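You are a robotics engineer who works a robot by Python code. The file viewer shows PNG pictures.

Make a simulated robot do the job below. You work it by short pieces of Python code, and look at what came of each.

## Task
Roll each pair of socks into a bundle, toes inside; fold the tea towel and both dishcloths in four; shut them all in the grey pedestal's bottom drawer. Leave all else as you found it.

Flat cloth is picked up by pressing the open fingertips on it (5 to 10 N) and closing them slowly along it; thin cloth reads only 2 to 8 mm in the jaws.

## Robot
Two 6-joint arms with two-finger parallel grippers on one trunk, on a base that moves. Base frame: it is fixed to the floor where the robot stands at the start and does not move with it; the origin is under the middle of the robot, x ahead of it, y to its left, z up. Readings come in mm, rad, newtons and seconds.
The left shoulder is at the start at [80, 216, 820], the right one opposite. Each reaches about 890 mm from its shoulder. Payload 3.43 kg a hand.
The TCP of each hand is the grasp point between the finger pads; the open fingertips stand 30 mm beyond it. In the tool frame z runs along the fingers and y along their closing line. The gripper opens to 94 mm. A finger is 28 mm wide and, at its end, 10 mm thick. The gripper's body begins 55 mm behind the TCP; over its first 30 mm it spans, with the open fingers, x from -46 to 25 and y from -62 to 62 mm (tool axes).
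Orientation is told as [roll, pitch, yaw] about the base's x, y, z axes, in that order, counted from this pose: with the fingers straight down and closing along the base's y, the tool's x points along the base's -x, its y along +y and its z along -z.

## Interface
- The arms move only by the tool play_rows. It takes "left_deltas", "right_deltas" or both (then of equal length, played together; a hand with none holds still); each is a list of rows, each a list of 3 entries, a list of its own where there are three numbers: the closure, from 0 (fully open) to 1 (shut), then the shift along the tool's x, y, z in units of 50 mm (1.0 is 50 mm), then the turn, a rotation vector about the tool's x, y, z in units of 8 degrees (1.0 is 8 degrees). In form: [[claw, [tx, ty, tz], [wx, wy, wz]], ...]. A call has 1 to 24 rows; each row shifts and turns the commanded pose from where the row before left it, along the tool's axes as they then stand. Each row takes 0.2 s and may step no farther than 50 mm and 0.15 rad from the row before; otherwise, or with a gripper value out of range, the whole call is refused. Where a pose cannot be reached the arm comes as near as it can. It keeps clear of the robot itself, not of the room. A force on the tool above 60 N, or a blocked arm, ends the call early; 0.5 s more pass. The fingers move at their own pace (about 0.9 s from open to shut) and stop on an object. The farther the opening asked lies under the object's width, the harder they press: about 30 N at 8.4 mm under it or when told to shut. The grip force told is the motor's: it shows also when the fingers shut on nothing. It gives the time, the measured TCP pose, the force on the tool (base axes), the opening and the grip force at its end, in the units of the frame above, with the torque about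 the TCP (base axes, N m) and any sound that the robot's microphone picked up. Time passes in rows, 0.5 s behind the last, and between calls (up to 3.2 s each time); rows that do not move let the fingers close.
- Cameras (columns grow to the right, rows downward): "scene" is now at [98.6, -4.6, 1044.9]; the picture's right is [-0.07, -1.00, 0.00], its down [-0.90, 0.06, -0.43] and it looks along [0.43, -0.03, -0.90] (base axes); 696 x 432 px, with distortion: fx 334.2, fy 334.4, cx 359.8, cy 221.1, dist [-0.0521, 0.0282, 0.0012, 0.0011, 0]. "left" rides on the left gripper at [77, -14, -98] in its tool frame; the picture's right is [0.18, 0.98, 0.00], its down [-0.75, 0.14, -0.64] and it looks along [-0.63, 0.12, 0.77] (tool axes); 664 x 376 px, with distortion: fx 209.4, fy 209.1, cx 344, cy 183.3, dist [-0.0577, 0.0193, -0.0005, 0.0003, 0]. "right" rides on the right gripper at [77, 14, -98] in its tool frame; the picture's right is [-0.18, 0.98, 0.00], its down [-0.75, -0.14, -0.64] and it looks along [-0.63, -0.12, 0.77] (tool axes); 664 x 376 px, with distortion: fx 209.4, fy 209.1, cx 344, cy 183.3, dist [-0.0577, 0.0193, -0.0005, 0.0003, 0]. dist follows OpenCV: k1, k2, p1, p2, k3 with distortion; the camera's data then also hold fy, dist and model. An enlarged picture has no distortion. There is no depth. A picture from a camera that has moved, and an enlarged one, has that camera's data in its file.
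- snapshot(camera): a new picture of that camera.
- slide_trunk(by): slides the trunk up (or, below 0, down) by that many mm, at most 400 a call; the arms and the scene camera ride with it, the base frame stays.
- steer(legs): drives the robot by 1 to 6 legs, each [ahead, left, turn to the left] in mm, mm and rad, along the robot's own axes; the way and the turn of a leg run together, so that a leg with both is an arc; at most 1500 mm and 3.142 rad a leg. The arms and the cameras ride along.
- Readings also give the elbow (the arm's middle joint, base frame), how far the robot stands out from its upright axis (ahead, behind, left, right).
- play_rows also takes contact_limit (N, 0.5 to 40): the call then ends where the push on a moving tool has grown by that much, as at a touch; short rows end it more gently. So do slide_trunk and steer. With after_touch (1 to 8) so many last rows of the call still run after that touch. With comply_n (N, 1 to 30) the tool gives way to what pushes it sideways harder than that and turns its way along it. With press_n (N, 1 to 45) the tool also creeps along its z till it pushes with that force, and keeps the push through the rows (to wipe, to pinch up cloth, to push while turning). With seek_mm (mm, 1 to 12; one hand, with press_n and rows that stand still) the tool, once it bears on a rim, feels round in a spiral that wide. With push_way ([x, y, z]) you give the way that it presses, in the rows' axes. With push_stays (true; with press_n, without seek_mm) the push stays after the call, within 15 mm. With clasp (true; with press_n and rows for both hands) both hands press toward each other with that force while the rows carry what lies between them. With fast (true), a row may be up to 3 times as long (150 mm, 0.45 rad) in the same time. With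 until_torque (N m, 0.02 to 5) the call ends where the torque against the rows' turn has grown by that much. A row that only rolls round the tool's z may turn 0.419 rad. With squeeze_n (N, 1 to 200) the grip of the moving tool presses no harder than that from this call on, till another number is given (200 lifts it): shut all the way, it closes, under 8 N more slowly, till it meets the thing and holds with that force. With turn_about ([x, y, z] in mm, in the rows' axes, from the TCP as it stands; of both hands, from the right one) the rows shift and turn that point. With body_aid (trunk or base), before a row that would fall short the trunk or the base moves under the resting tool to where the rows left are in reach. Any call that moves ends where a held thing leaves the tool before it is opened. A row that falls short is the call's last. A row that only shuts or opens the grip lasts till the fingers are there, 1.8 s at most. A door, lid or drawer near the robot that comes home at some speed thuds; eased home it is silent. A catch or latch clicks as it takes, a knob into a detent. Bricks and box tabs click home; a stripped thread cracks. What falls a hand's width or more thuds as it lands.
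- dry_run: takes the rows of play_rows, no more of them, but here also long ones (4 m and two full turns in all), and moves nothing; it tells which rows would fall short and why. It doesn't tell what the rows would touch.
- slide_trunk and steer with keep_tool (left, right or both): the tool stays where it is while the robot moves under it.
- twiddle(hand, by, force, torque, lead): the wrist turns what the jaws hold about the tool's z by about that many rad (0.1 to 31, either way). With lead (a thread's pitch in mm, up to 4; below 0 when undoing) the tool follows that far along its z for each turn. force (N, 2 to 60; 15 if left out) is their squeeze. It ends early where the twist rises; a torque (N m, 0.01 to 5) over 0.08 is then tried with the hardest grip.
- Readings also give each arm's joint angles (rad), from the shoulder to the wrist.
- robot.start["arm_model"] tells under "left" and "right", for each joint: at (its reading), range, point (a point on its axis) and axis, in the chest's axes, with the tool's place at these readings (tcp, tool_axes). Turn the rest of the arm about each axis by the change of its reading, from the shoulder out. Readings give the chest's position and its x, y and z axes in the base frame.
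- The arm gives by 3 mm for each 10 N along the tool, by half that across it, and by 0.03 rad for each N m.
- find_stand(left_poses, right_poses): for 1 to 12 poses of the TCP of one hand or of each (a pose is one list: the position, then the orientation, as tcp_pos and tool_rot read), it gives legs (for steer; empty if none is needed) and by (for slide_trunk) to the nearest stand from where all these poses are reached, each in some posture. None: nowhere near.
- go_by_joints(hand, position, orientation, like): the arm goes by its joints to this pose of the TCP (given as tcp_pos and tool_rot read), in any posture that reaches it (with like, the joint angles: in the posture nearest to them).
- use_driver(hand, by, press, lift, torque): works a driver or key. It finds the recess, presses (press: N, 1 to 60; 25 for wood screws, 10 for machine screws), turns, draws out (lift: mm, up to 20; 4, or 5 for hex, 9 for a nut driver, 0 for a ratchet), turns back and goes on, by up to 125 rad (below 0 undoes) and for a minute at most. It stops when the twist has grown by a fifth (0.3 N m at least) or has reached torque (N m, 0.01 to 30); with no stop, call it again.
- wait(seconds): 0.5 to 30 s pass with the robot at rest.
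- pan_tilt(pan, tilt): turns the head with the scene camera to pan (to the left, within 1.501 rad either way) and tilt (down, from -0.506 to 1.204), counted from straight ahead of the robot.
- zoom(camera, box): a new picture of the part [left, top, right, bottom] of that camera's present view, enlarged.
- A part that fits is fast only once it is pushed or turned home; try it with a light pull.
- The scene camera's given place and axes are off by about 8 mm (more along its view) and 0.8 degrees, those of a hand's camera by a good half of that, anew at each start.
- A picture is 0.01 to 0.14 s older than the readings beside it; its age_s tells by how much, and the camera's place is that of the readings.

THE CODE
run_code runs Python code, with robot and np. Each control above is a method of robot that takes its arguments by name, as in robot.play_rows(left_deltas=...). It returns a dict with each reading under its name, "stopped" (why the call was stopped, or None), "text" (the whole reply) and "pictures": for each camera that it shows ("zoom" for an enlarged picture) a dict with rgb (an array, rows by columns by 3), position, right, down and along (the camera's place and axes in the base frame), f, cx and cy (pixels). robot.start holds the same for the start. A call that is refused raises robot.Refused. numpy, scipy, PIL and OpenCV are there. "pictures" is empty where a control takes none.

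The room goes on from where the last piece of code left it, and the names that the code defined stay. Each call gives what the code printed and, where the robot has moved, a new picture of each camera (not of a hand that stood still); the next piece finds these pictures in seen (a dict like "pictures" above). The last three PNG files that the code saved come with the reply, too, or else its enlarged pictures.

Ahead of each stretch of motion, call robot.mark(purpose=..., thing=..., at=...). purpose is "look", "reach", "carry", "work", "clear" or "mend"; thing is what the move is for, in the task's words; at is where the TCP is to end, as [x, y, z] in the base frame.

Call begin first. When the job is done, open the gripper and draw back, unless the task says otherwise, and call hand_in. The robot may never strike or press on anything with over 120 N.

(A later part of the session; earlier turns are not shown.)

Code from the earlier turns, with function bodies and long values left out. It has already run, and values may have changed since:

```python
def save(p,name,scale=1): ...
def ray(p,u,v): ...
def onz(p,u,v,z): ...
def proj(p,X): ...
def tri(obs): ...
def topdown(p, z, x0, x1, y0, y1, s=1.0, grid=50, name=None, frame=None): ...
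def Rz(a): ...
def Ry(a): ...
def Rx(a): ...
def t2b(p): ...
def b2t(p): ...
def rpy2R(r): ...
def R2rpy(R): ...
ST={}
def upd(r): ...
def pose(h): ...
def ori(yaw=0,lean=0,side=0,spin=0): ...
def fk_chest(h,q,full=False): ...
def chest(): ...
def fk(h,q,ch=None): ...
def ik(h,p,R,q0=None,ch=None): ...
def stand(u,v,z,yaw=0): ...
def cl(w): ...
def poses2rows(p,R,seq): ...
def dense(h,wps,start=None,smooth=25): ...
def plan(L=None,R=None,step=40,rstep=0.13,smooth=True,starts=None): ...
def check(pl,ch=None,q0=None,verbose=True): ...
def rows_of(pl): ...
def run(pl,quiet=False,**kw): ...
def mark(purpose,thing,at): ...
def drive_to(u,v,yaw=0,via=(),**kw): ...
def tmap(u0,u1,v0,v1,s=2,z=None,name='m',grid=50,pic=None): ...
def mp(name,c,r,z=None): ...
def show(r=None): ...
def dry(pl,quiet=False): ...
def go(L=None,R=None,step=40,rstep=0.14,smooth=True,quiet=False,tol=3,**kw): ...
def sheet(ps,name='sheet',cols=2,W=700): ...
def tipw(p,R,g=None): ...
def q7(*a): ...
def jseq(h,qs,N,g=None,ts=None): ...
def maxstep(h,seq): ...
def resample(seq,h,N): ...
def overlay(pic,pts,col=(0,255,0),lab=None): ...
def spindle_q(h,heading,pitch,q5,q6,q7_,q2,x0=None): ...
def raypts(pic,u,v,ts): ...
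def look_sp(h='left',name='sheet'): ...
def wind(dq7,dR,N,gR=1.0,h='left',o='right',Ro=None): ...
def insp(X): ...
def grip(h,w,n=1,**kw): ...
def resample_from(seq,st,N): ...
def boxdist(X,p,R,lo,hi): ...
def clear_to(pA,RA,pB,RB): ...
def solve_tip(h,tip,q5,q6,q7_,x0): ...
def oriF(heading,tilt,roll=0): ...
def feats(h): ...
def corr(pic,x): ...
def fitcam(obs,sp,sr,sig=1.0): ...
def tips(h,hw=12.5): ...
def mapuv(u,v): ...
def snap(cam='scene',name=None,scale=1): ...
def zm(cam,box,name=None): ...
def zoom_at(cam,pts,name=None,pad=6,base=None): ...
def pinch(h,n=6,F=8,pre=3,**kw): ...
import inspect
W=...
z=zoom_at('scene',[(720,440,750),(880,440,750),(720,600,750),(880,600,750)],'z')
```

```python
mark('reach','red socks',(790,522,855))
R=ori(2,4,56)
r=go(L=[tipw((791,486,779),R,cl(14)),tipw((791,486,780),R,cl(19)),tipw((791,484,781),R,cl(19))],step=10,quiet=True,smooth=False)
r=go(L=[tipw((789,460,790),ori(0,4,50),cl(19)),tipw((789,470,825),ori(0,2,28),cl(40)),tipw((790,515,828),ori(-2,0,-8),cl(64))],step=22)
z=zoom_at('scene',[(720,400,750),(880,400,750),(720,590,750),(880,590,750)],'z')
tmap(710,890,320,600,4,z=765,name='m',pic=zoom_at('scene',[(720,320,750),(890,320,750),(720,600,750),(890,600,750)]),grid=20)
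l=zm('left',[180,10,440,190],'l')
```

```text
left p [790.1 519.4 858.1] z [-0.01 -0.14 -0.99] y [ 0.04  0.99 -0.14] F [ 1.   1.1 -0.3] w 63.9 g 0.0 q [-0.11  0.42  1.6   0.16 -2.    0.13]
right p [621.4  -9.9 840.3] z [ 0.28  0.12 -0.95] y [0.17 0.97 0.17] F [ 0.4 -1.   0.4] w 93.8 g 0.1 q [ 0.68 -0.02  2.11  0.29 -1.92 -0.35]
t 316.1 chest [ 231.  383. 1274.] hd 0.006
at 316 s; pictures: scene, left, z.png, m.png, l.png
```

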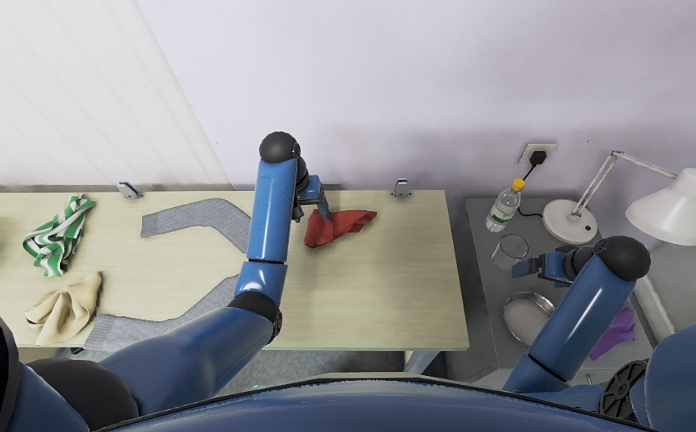

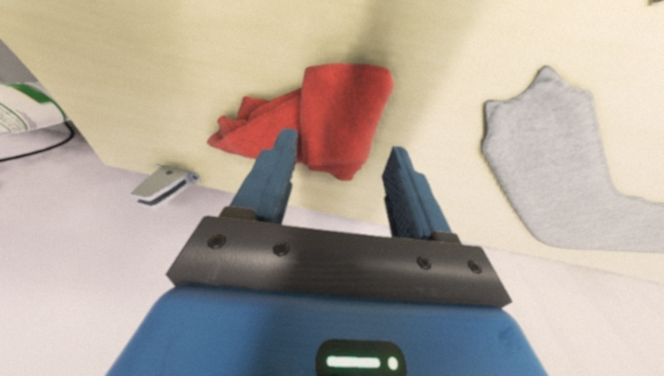

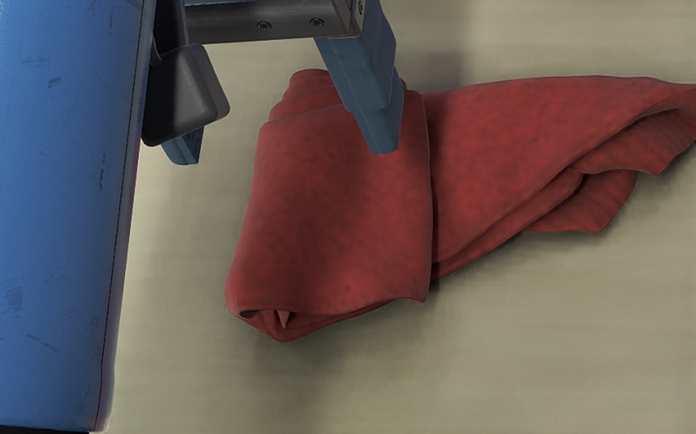

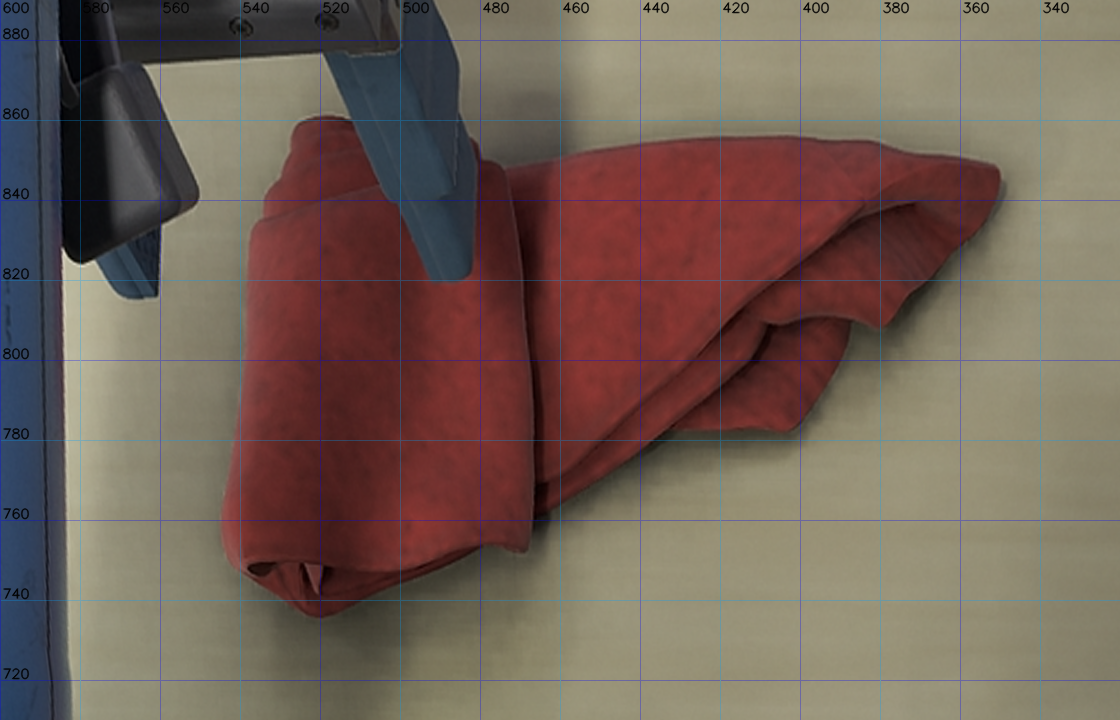

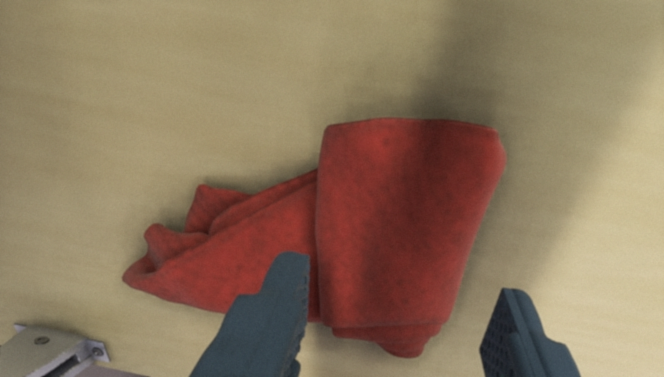

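```python
mark('mend','red socks',(797,469,793))
R=ori(0,0,12)
r=go(L=[tipw((795,482,800),ori(0,0,6),cl(38)),tipw((797,475,778),R,cl(36)),tipw((797,475,763),R,cl(36))],step=18,quiet=True)
print(pose('left')[0],b2t(ST['left_ft_force']))
r=go(L=[tipw((797,475,763),R,cl(24)),tipw((797,475,762),R,cl(12)),tipw((797,475,762),R,1.0),tipw((797,475,762),R,1.0),tipw((797,475,762),R,1.0)],step=18,smooth=False)
z=zoom_at('scene',[(720,400,750),(880,400,750),(720,590,750),(880,590,750)],'z')
l=zm('left',[220,20,460,200],'l')
```

```text
[797.433 468.912 793.   ] [0.242 1.887 3.7  ]
left p [796.3 469.  792. ] z [ 0.    0.21 -0.98] y [-0.    0.98  0.21] F [1.7 3.  3.5] w 5.8 g 29.9 q [-0.35  0.47  1.29 -0.21 -1.83  0.3 ]
right p [621.1 -10.2 840.3] z [ 0.28  0.12 -0.95] y [0.17 0.97 0.17] F [-0.4  0.7 -0.1] w 93.8 g 0.1 q [ 0.68 -0.02  2.11  0.29 -1.92 -0.35]
t 318.6 chest [ 230.  383. 1274.] hd 0.006
at 319 s; pictures: scene, left, z.png, l.png
```

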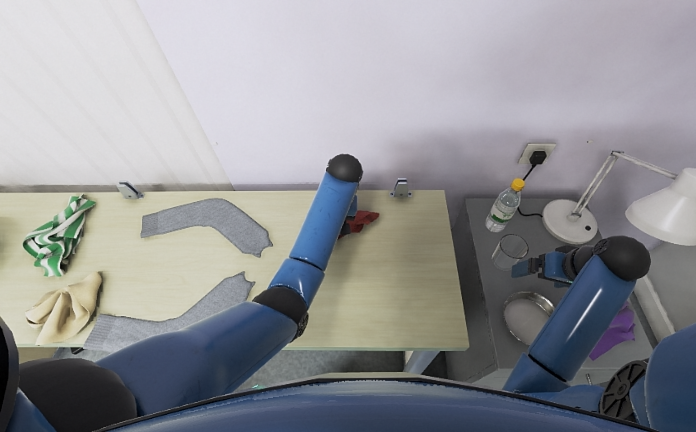

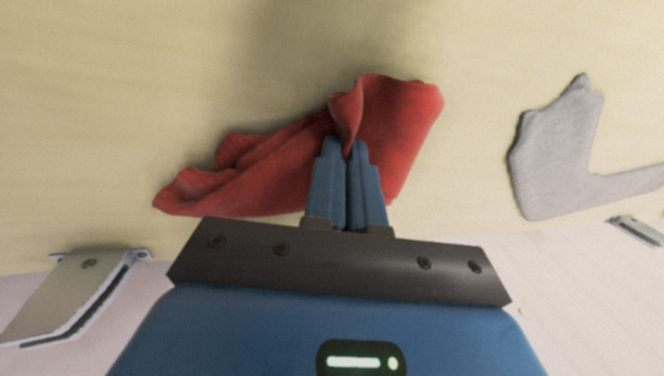

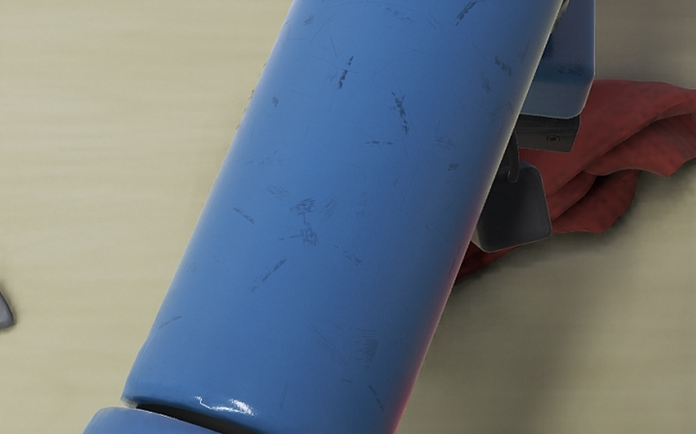

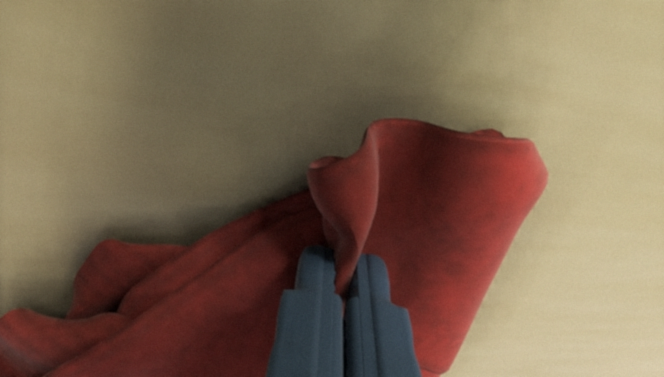

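```python
mark('mend','red socks',(785,607,797))
W=[tipw((796,486,790),ori(0,0,8)),
   tipw((793,515,812),ori(-1,0,2)),
   tipw((789,552,808),ori(-2,0,-12)),
   tipw((786,578,790),ori(-3,0,-25)),
   tipw((785,590,771),ori(-3,0,-32))]
r=go(L=W,step=24,rstep=0.14,quiet=True)
R=ori(-3,0,-32)
r=go(L=[tipw((785,590,772),R,cl(14)),tipw((785,590,774),R,cl(22)),tipw((785,591,776),R,cl(22))],step=10,quiet=True,smooth=False)
r=go(L=[tipw((785,603,798),ori(-3,0,-28),cl(24)),tipw((785,585,822),ori(-8,0,-14),cl(50))],step=22)
z=zoom_at('scene',[(720,460,750),(880,460,750),(720,640,750),(880,640,750)],'z')
tmap(710,880,460,640,5,z=765,name='m',pic=z,grid=20)
l=zm('left',[180,10,440,190],'l')
```

```text
left 3 rows; max err 3.9 at 2 min [ 0.08  0.41  1.42  0.27 -2.01 -0.12] max [ 0.22  0.41  1.57  0.51 -1.93 -0.11] end [ 0.08  0.41  1.57  0.27 -2.01 -0.12]
Traceback (most recent call last):
  File "code107", line 10, in <module>
    r=go(L=[tipw((785,603,798),ori(-3,0,-28),cl(24)),tipw((785,585,822),ori(-8,0,-14),cl(50))],step=22)
  File "code17", line 14, in go
    check(pl); raise RuntimeError(t)
               ^^^^^^^^^^^^^^^^^^^^^
RuntimeError: left hand would fall short: row 3 (row 3: joint 5 at its end (1 is at the shoulder); short by 4.0 mm and 0.017 rad; the last pose is in reach with the trunk moved by 50.0 mm; with body_aid the robot looks for a place from which the rows are in reach)
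at 322 s; pictures: scene, left
```

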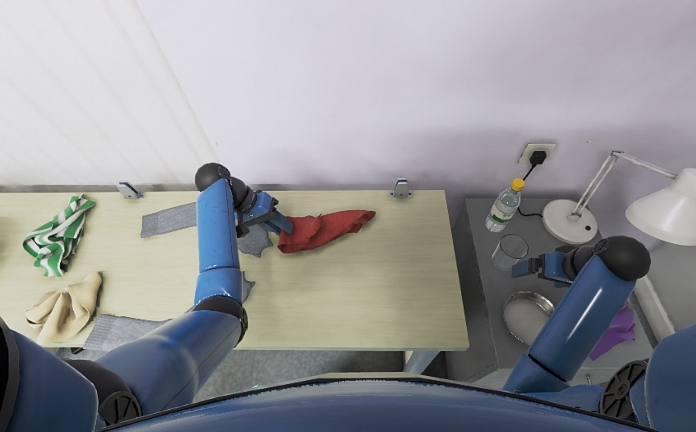

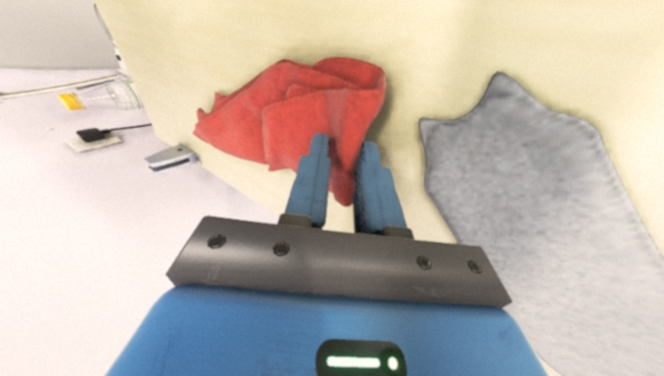

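```python
mark('mend','red socks',(785,618,865))
r=go(L=[tipw((785,604,797),ori(-3,0,-28),cl(26))],step=15,quiet=True)
r=upd(robot.slide_trunk(by=40)); show(r)
z=zoom_at('scene',[(720,460,750),(880,460,750),(720,640,750),(880,640,750)],'z')
tmap(710,880,460,640,5,z=765,name='m',pic=z,grid=20)
l=zm('left',[180,10,440,190],'l')
```

```text
left p [786.3 618.3 863. ] z [-0.03 -0.47 -0.88] y [ 0.04  0.88 -0.47] F [-0.9  1.2  1.2] w 25.6 g 0.1 q [ 0.23  0.41  1.43  0.5  -1.94 -0.13]
right p [621.8 -10.1 879.6] z [ 0.28  0.12 -0.95] y [0.17 0.97 0.17] F [0.2 1.4 0.5] w 93.8 g 0.1 q [ 0.68 -0.02  2.11  0.29 -1.92 -0.35]
t 324.0 chest [ 231.  383. 1314.] hd 0.006
at 324 s; pictures: scene, right, left, z.png, m.png, l.png
```

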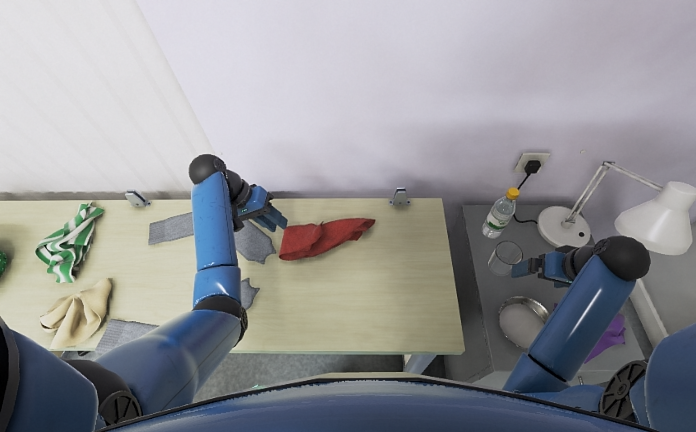

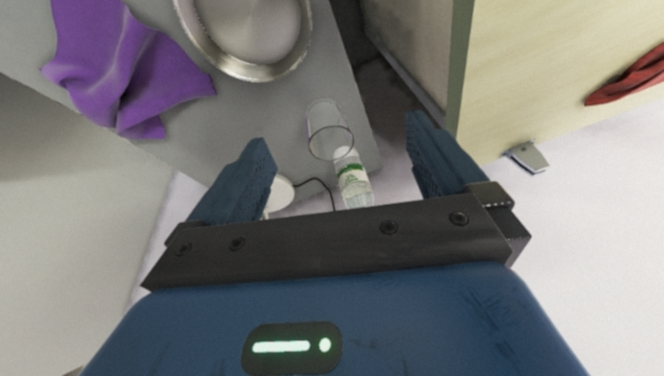

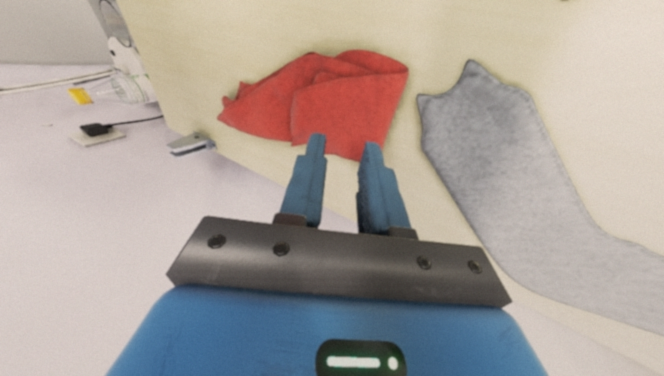

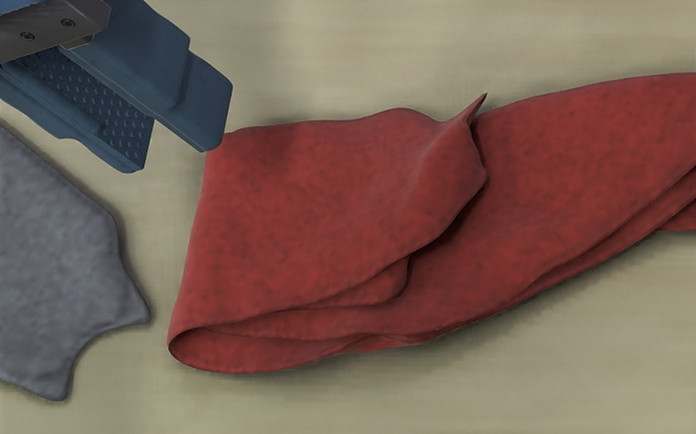

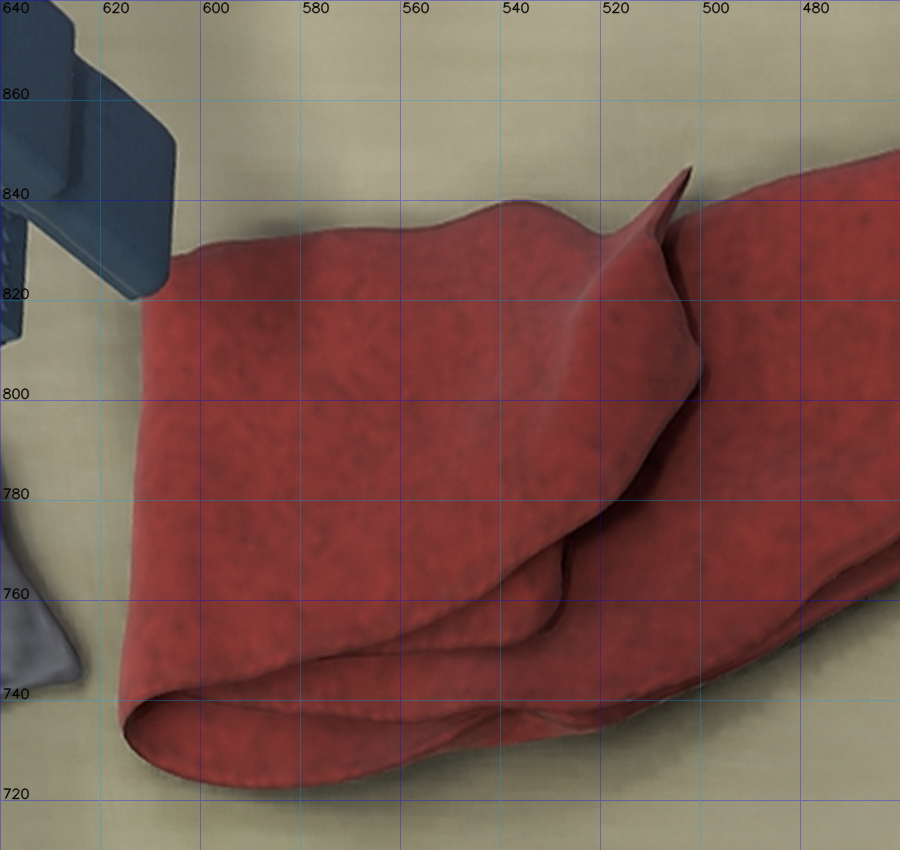

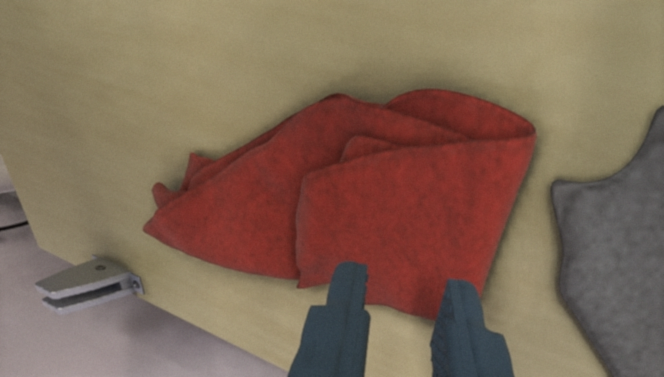

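```python
mark('mend','red socks',(797,518,789))
R=ori(-4,0,0)
r=go(L=[tipw((793,540,812),ori(-4,0,-8),cl(48)),tipw((797,518,785),R,cl(48)),tipw((797,518,761),R,cl(48))],step=22,quiet=True)
print(pose('left')[0],b2t(ST['left_ft_force']))
l=zm('left',[220,20,460,200],'l')
```

```text
[796.599 517.953 791.4  ] [-0.751  0.34   2.6  ]
at 326 s; pictures: scene, left, l.png
```

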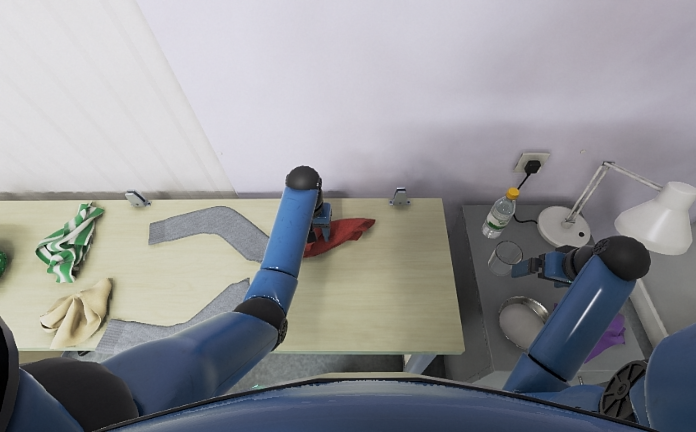

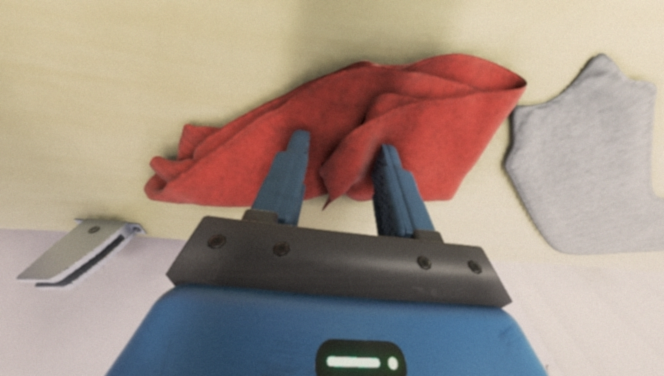

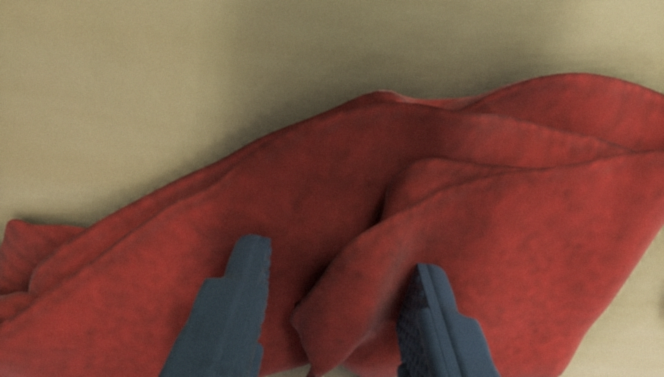

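```python
R=ori(-4,0,0)
r=go(L=[tipw((797,518,759),R,cl(48)),tipw((797,519,759),R,cl(36)),tipw((797,520,759),R,cl(24)),tipw((797,521,759),R,cl(12)),tipw((797,521,759),R,1.0),tipw((797,521,759),R,1.0),tipw((797,521,759),R,1.0)],step=18,smooth=False)
z=zoom_at('scene',[(720,440,750),(880,440,750),(720,620,750),(880,620,750)],'z')
l=zm('left',[240,30,440,190],'l')
```

```text
left p [797.1 521.  790.1] z [ 0.01  0.   -1.  ] y [0.07 1.   0.  ] F [0.2 1.1 3.3] w 5.5 g 29.4 q [-0.16  0.39  1.3  -0.   -1.69  0.09]
right p [621.4 -10.  880.2] z [ 0.28  0.12 -0.95] y [0.17 0.97 0.17] F [1.7 0.9 0.2] w 93.8 g 0.1 q [ 0.68 -0.02  2.11  0.29 -1.92 -0.35]
t 327.1 chest [ 230.  383. 1314.] hd 0.006
at 327 s; pictures: scene, left, z.png, l.png
```

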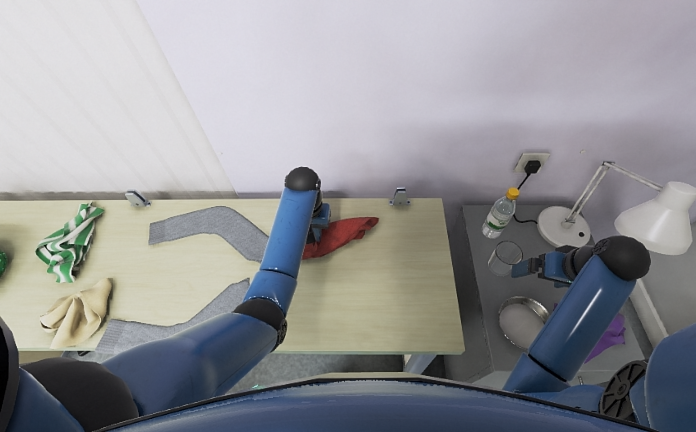

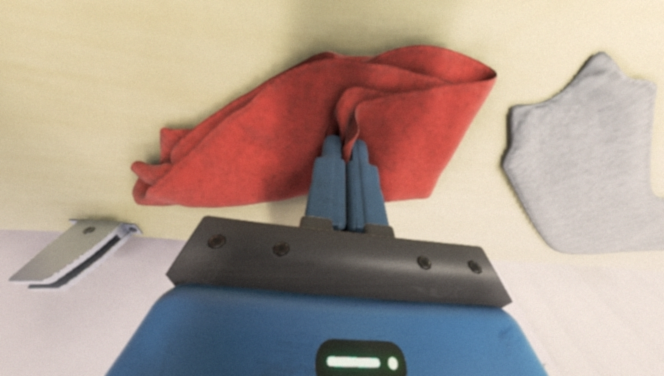

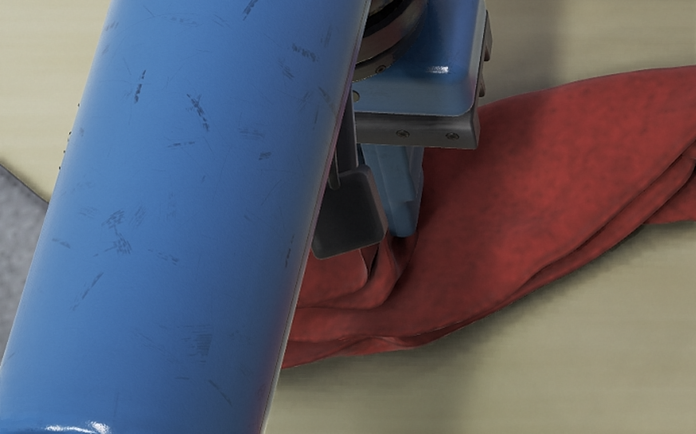

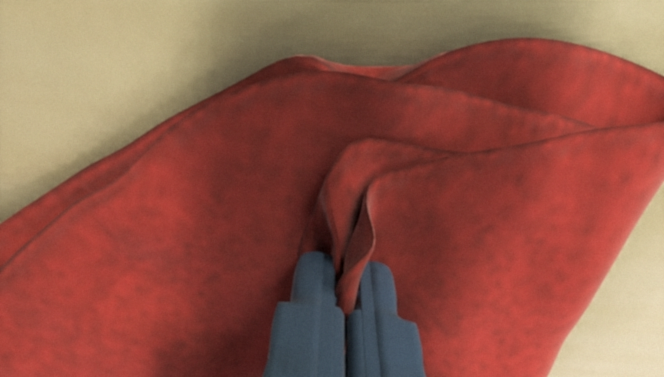

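```python
mark('mend','red socks',(785,555,930))
W=[tipw((796,530,800),ori(-4,0,-6)),tipw((790,545,860),ori(-2,2,-20)),tipw((783,540,915),ori(0,3,-32))]
r=go(L=W,step=30)
z=zoom_at('scene',[(720,400,750),(880,400,750),(720,640,750),(880,640,750),(790,560,950)],'z')
l=zm('left',[200,0,460,200],'l')
rr=snap('right','r',2)
```

```text
left p [782.8 555.1 938.7] z [ 0.05 -0.53 -0.85] y [-0.01  0.85 -0.53] F [ 0.2  1.6 -0.5] w 5.2 g 30.2 q [ 0.14  0.39  1.69  0.63 -2.01  0.18]
right p [621.8 -10.3 880. ] z [ 0.28  0.12 -0.95] y [0.17 0.97 0.17] F [1.2 1.1 0.4] w 93.8 g 0.1 q [ 0.68 -0.02  2.11  0.29 -1.92 -0.35]
t 329.0 chest [ 231.  383. 1314.] hd 0.006
at 329 s; pictures: scene, left, z.png, l.png, r.png
```

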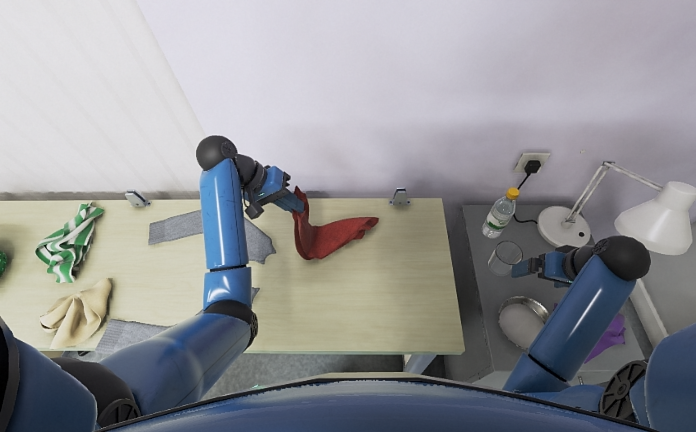

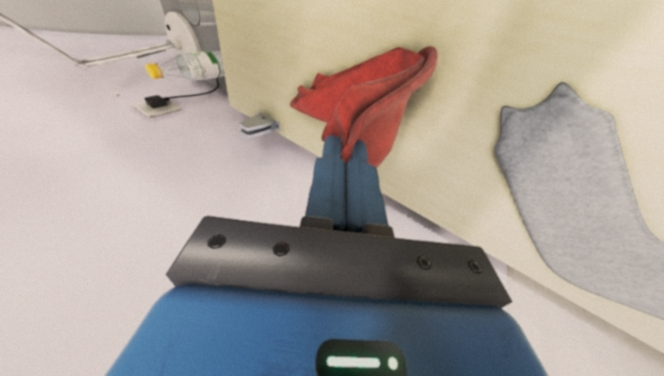

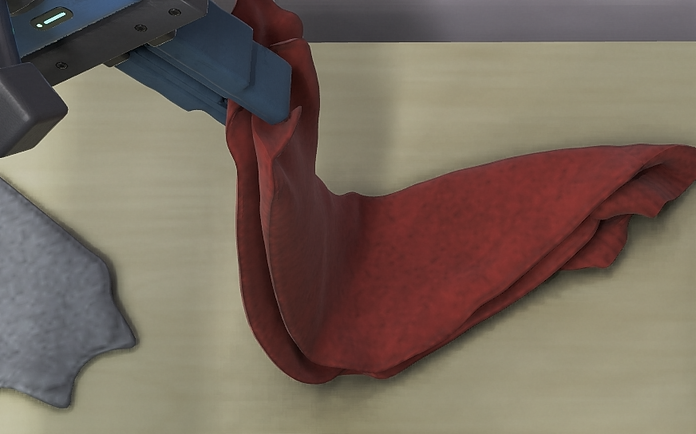

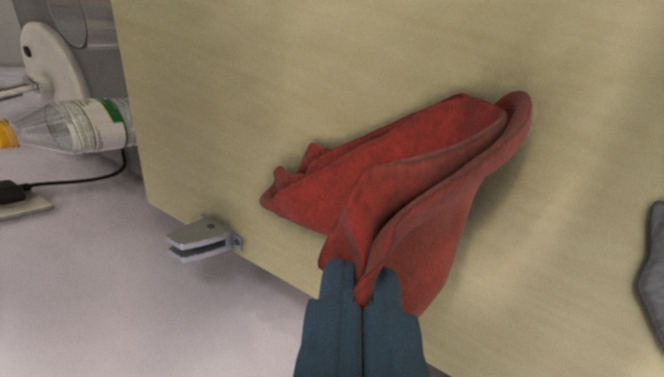

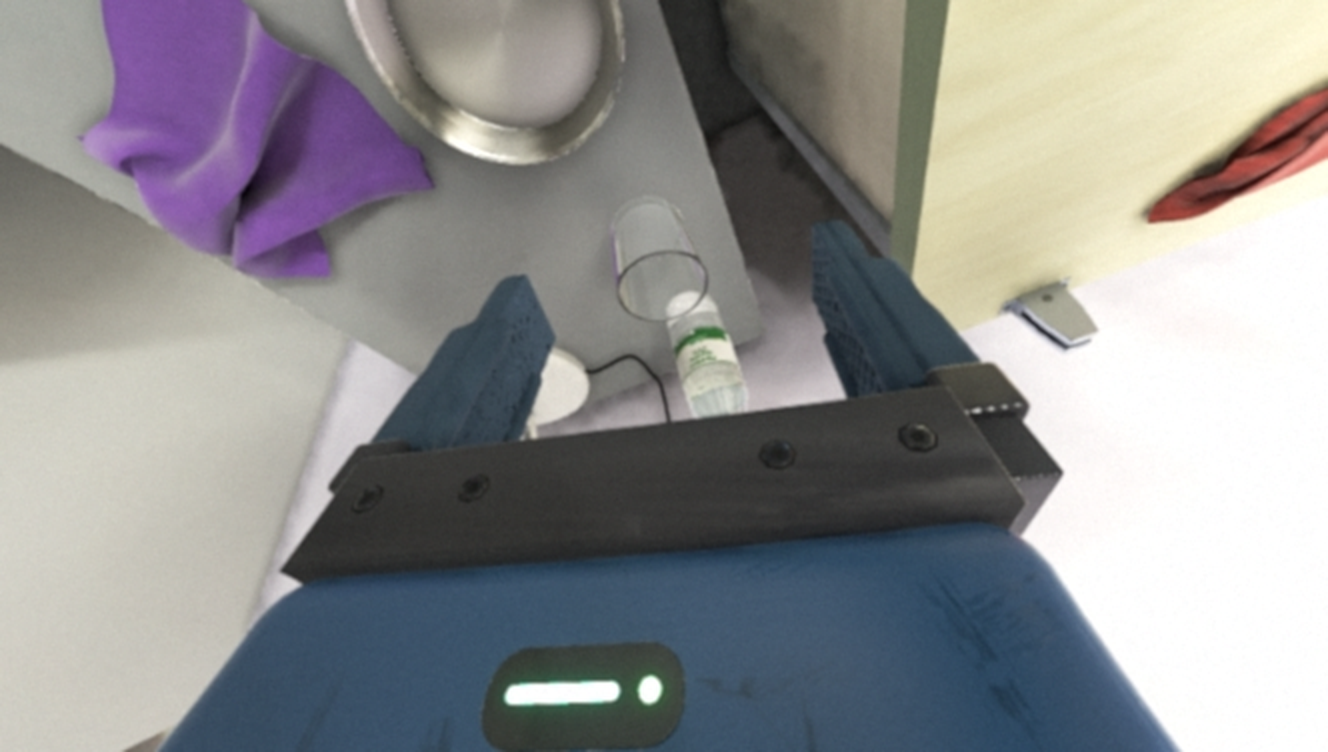

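```python
mark('mend','red socks',(700,150,1150))
W=[tipw((778,500,1000),ori(0,3,-50)),tipw((770,440,1095),ori(0,3,-63)),tipw((745,340,1165),ori(0,3,-72)),tipw((712,200,1168),ori(0,3,-72)),tipw((700,125,1140),ori(0,3,-68))]
r=go(L=W,step=32)
z=zoom_at('scene',[(600,50,700),(880,50,700),(600,300,750),(880,300,750),(700,200,1180),(780,60,1180)],'z')
l=zm('left',[200,0,460,200],'l')
```

```text
left 17 rows; max err 5.3 at 1 min [-0.6   0.39  1.72  0.77 -2.01  0.25] max [ 0.17  0.53  2.02  1.28 -1.46  0.98] end [-0.6   0.53  1.87  0.83 -1.46  0.98]
Traceback (most recent call last):
  File "code112", line 3, in <module>
    r=go(L=W,step=32)
  File "code17", line 14, in go
    check(pl); raise RuntimeError(t)
               ^^^^^^^^^^^^^^^^^^^^^
RuntimeError: left hand would fall short: row 1, 2 (row 1: joint 5 at its end (1 is at the shoulder); short by 31.0 mm and 0.105 rad; another posture of the arm reaches the last pose; with body_aid the robot looks for a place from which the rows are in reach)
at 329 s; pictures: scene
```

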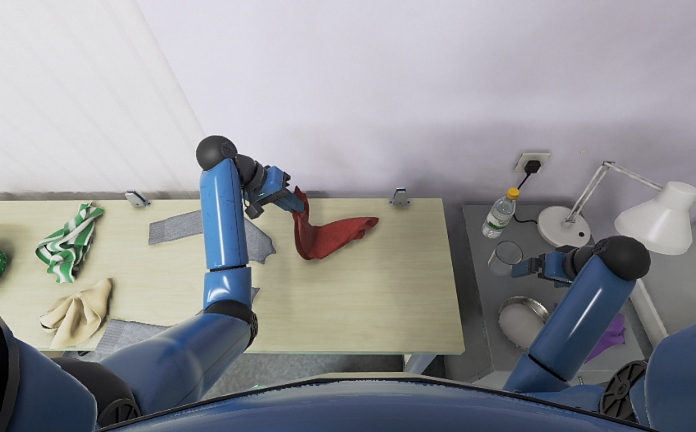

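```python
W=[tipw((782,525,940),ori(0,5,-43)),tipw((778,495,1000),ori(0,6,-55)),tipw((770,440,1095),ori(0,5,-65)),tipw((745,340,1165),ori(0,3,-72)),tipw((712,200,1168),ori(0,3,-72)),tipw((700,125,1140),ori(0,3,-68))]
r=go(L=W,step=32)
z=zoom_at('scene',[(600,50,700),(880,50,700),(600,300,750),(880,300,750),(700,200,1180),(780,60,1180)],'z')
l=zm('left',[200,0,460,200],'l')
```

```text
left p [ 695.5  153.2 1151.7] z [ 0.05 -0.93 -0.38] y [-0.    0.38 -0.93] F [-2.9  2.6  1.4] w 4.6 g 30.2 q [-0.6   0.52  1.88  0.84 -1.47  0.98]
right p [621.5 -10.6 879.9] z [ 0.28  0.12 -0.95] y [0.17 0.97 0.17] F [ 1.4  1.1 -0.4] w 93.8 g 0.0 q [ 0.68 -0.02  2.11  0.29 -1.92 -0.35]
t 333.2 chest [ 231.  382. 1314.] hd 0.006
at 334 s; pictures: scene, left, z.png, l.png
```

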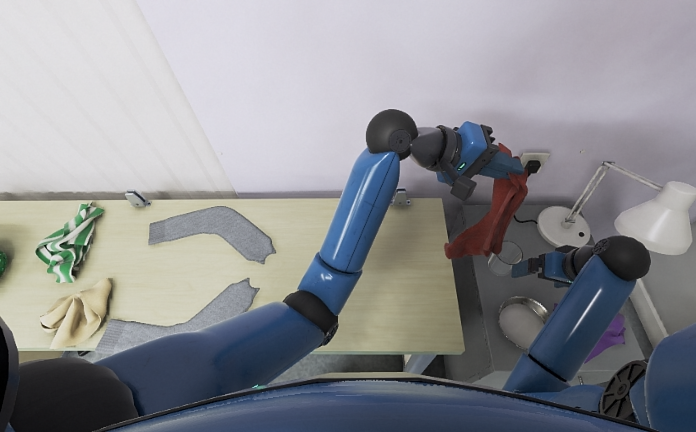

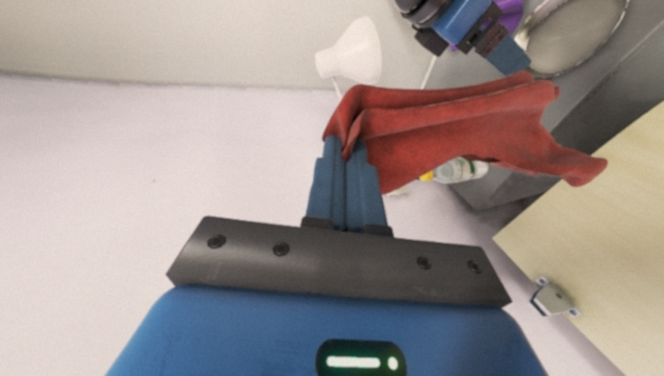

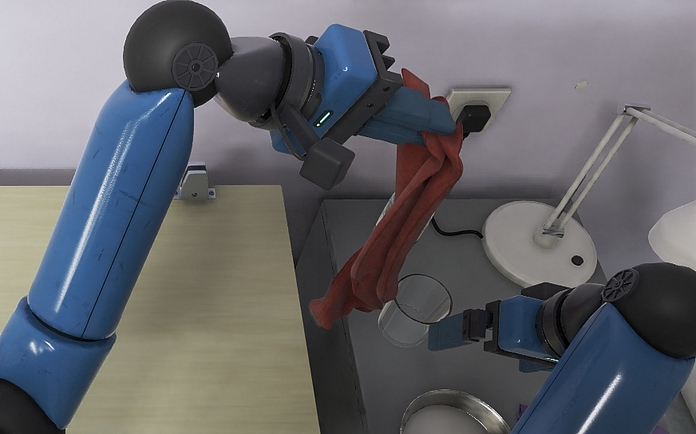

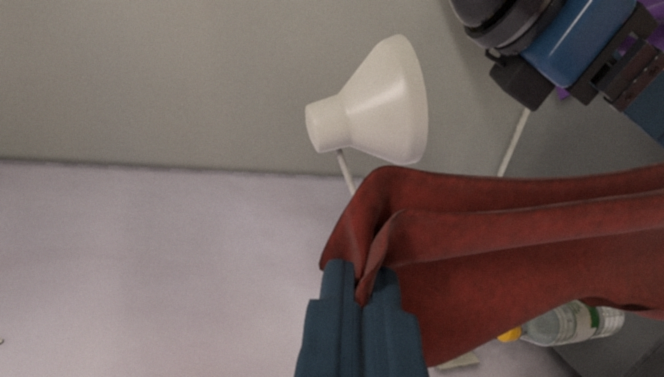

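```python
a=zoom_at('scene',[(620,50,720),(800,50,720),(620,200,750),(800,200,750),(700,100,1150)],'z')
b=zm('left',[400,40,640,220],'l')
c=snap('right','r',2)
```

```text
at 337 s; pictures: z.png, l.png, r.png
```

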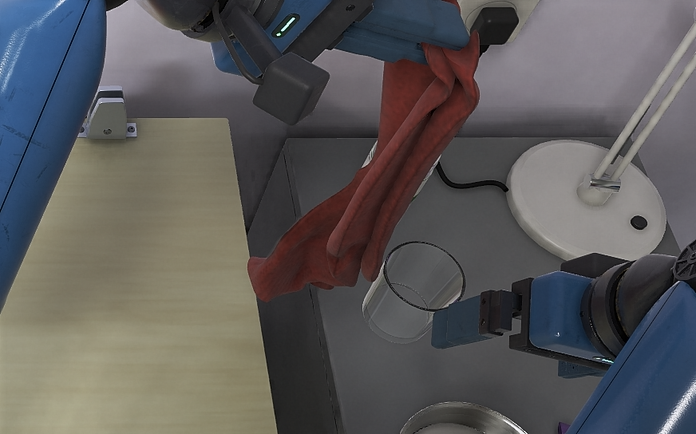

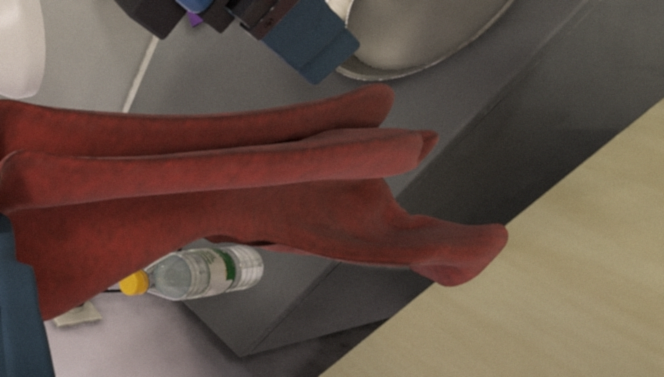

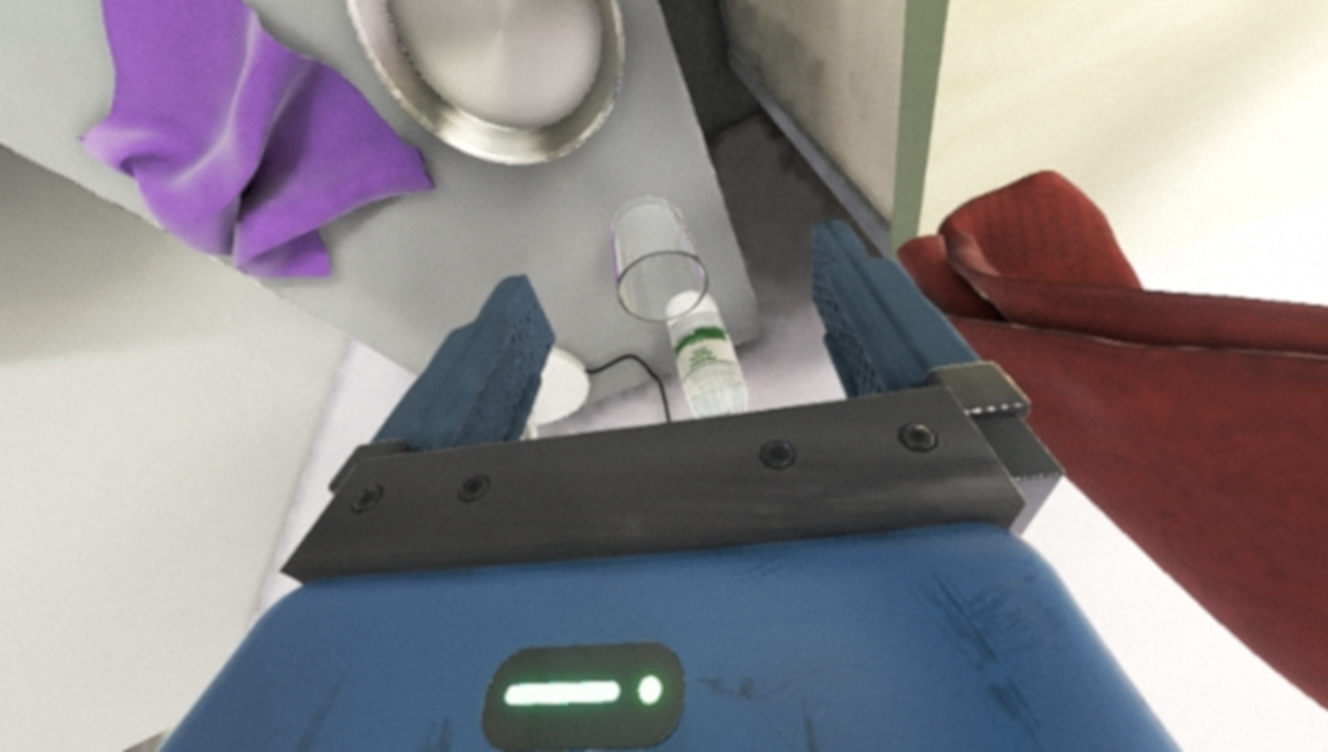

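```python
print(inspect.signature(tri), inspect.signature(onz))
def rr(p,uv):
    d=np.array(ray(p,uv)) 
    return d
try:
    print(tri([a,b],[(250,262),(507,232)]))
except Exception as e:
    print('e',e)
    try: print(tri(a,(250,262),b,(507,232)))
    except Exception as e: print('e',e)
import dis
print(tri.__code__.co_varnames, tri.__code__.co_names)
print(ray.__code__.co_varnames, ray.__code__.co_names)
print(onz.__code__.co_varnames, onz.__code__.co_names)
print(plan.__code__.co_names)
```

```text
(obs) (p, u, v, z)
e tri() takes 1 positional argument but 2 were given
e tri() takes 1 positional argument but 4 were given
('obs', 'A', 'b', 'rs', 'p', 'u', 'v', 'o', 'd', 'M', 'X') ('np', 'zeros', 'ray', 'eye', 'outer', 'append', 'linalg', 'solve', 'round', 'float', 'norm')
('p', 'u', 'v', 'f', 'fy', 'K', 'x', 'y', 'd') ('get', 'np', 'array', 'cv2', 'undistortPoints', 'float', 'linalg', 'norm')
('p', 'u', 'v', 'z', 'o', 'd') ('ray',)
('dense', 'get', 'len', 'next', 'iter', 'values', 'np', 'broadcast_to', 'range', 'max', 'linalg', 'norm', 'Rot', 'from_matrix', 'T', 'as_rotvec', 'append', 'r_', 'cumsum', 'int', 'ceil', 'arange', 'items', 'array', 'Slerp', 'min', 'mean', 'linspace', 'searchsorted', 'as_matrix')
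at 337 s; pictures: none, as the robot has not moved
```

```python
def T3(*obs):
    X=tri(list(obs)); 
    return X
for o in [((a,250,262),(b,507,232)),((a,263,300),(b,503,226)),((a,335,255),(b,425,150)),((a,370,278),(b,390,95))]:
    X=T3(*o); print(X, b2t(np.array(X[0] if isinstance(X,tuple) else X)))
```

```text
(array([631.899, 306.098, 904.963]), [8.5, 8.5]) [676.491 188.024 904.963]
(array([651.645, 282.725, 811.02 ]), [2.4, 2.4]) [691.733 161.494 811.02 ]
(array([611.72 , 267.504, 966.65 ]), [0.5, 0.5]) [649.728 153.666 966.65 ]
(array([605.616, 238.413, 954.107]), [2.2, 2.2]) [638.515 126.137 954.107]
at 337 s; pictures: none, as the robot has not moved
```

```python
mark('mend','red socks',(700,290,850))
W=[tipw((700,250,1142),ori(0,3,-69)),tipw((700,430,1132),ori(0,3,-70)),tipw((700,525,1112),ori(0,3,-70)),tipw((700,520,1078),ori(0,3,-68)),
   tipw((702,440,998),ori(0,2,-62)),tipw((700,345,905),ori(0,0,-52)),tipw((695,265,838),ori(0,0,-45))]
r=go(L=W,step=[36,36,24,16,26,28,24] if False else 27)
z=zoom_at('scene',[(600,200,750),(800,200,750),(600,640,750),(800,640,750)],'z')
tmap(580,820,180,660,2.5,name='m',pic=z)
```

```text
left 30 rows; max err 6.1 at 15 min [-0.55  0.14  1.63  0.71 -2.01  0.42] max [ 0.35  0.5   2.15  1.53 -1.47  0.98] end [-0.41  0.18  1.63  0.71 -1.47  0.46]
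Traceback (most recent call last):
  File "code117", line 4, in <module>
    r=go(L=W,step=[36,36,24,16,26,28,24] if False else 27)
  File "code17", line 14, in go
    check(pl); raise RuntimeError(t)
               ^^^^^^^^^^^^^^^^^^^^^
RuntimeError: left hand would fall short: row 13, 14 (row 13: joint 5 at its end (1 is at the shoulder); short by 10.0 mm and 0.017 rad; another posture of the arm reaches the last pose; with body_aid the robot looks for a place from which the rows are in reach)
at 337 s; pictures: scene
```

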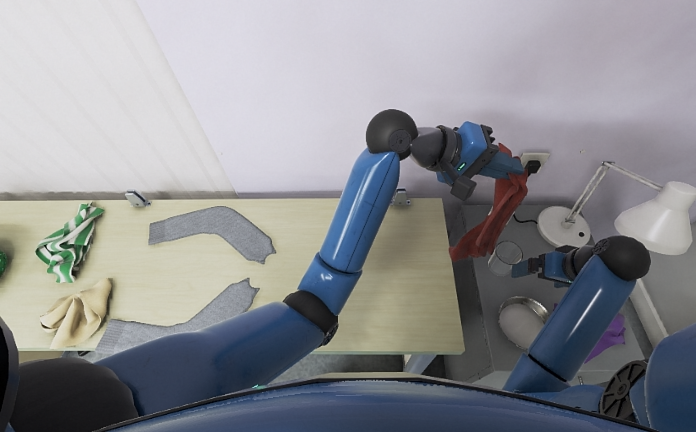

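```python
W=[tipw((702,250,1140),ori(0,5,-70)),tipw((706,430,1128),ori(0,8,-72)),tipw((708,520,1108),ori(0,9,-73))]
r=go(L=W,step=36,quiet=True)
W=[tipw((708,515,1075),ori(0,9,-70)),
   tipw((706,440,998),ori(0,5,-62)),tipw((702,345,905),ori(0,1,-52)),tipw((697,265,838),ori(0,0,-45))]
r=go(L=W,step=26)
z=zoom_at('scene',[(600,200,750),(800,200,750),(600,640,750),(800,640,750)],'z')
tmap(580,820,180,660,2.5,name='m',pic=z)
```

```text
left p [698.2 287.1 859.1] z [ 0.   -0.71 -0.7 ] y [-0.    0.7  -0.71] F [-1.5  2.5  1.1] w 4.6 g 30.5 q [-0.41  0.19  1.62  0.72 -1.46  0.45]
right p [621.4 -10.  880.3] z [ 0.28  0.12 -0.95] y [0.17 0.97 0.17] F [1.3 0.5 1.3] w 93.8 g 0.2 q [ 0.68 -0.02  2.11  0.29 -1.92 -0.35]
t 343.5 chest [ 230.  383. 1314.] hd 0.006
at 344 s; pictures: scene, left, z.png, m.png
```

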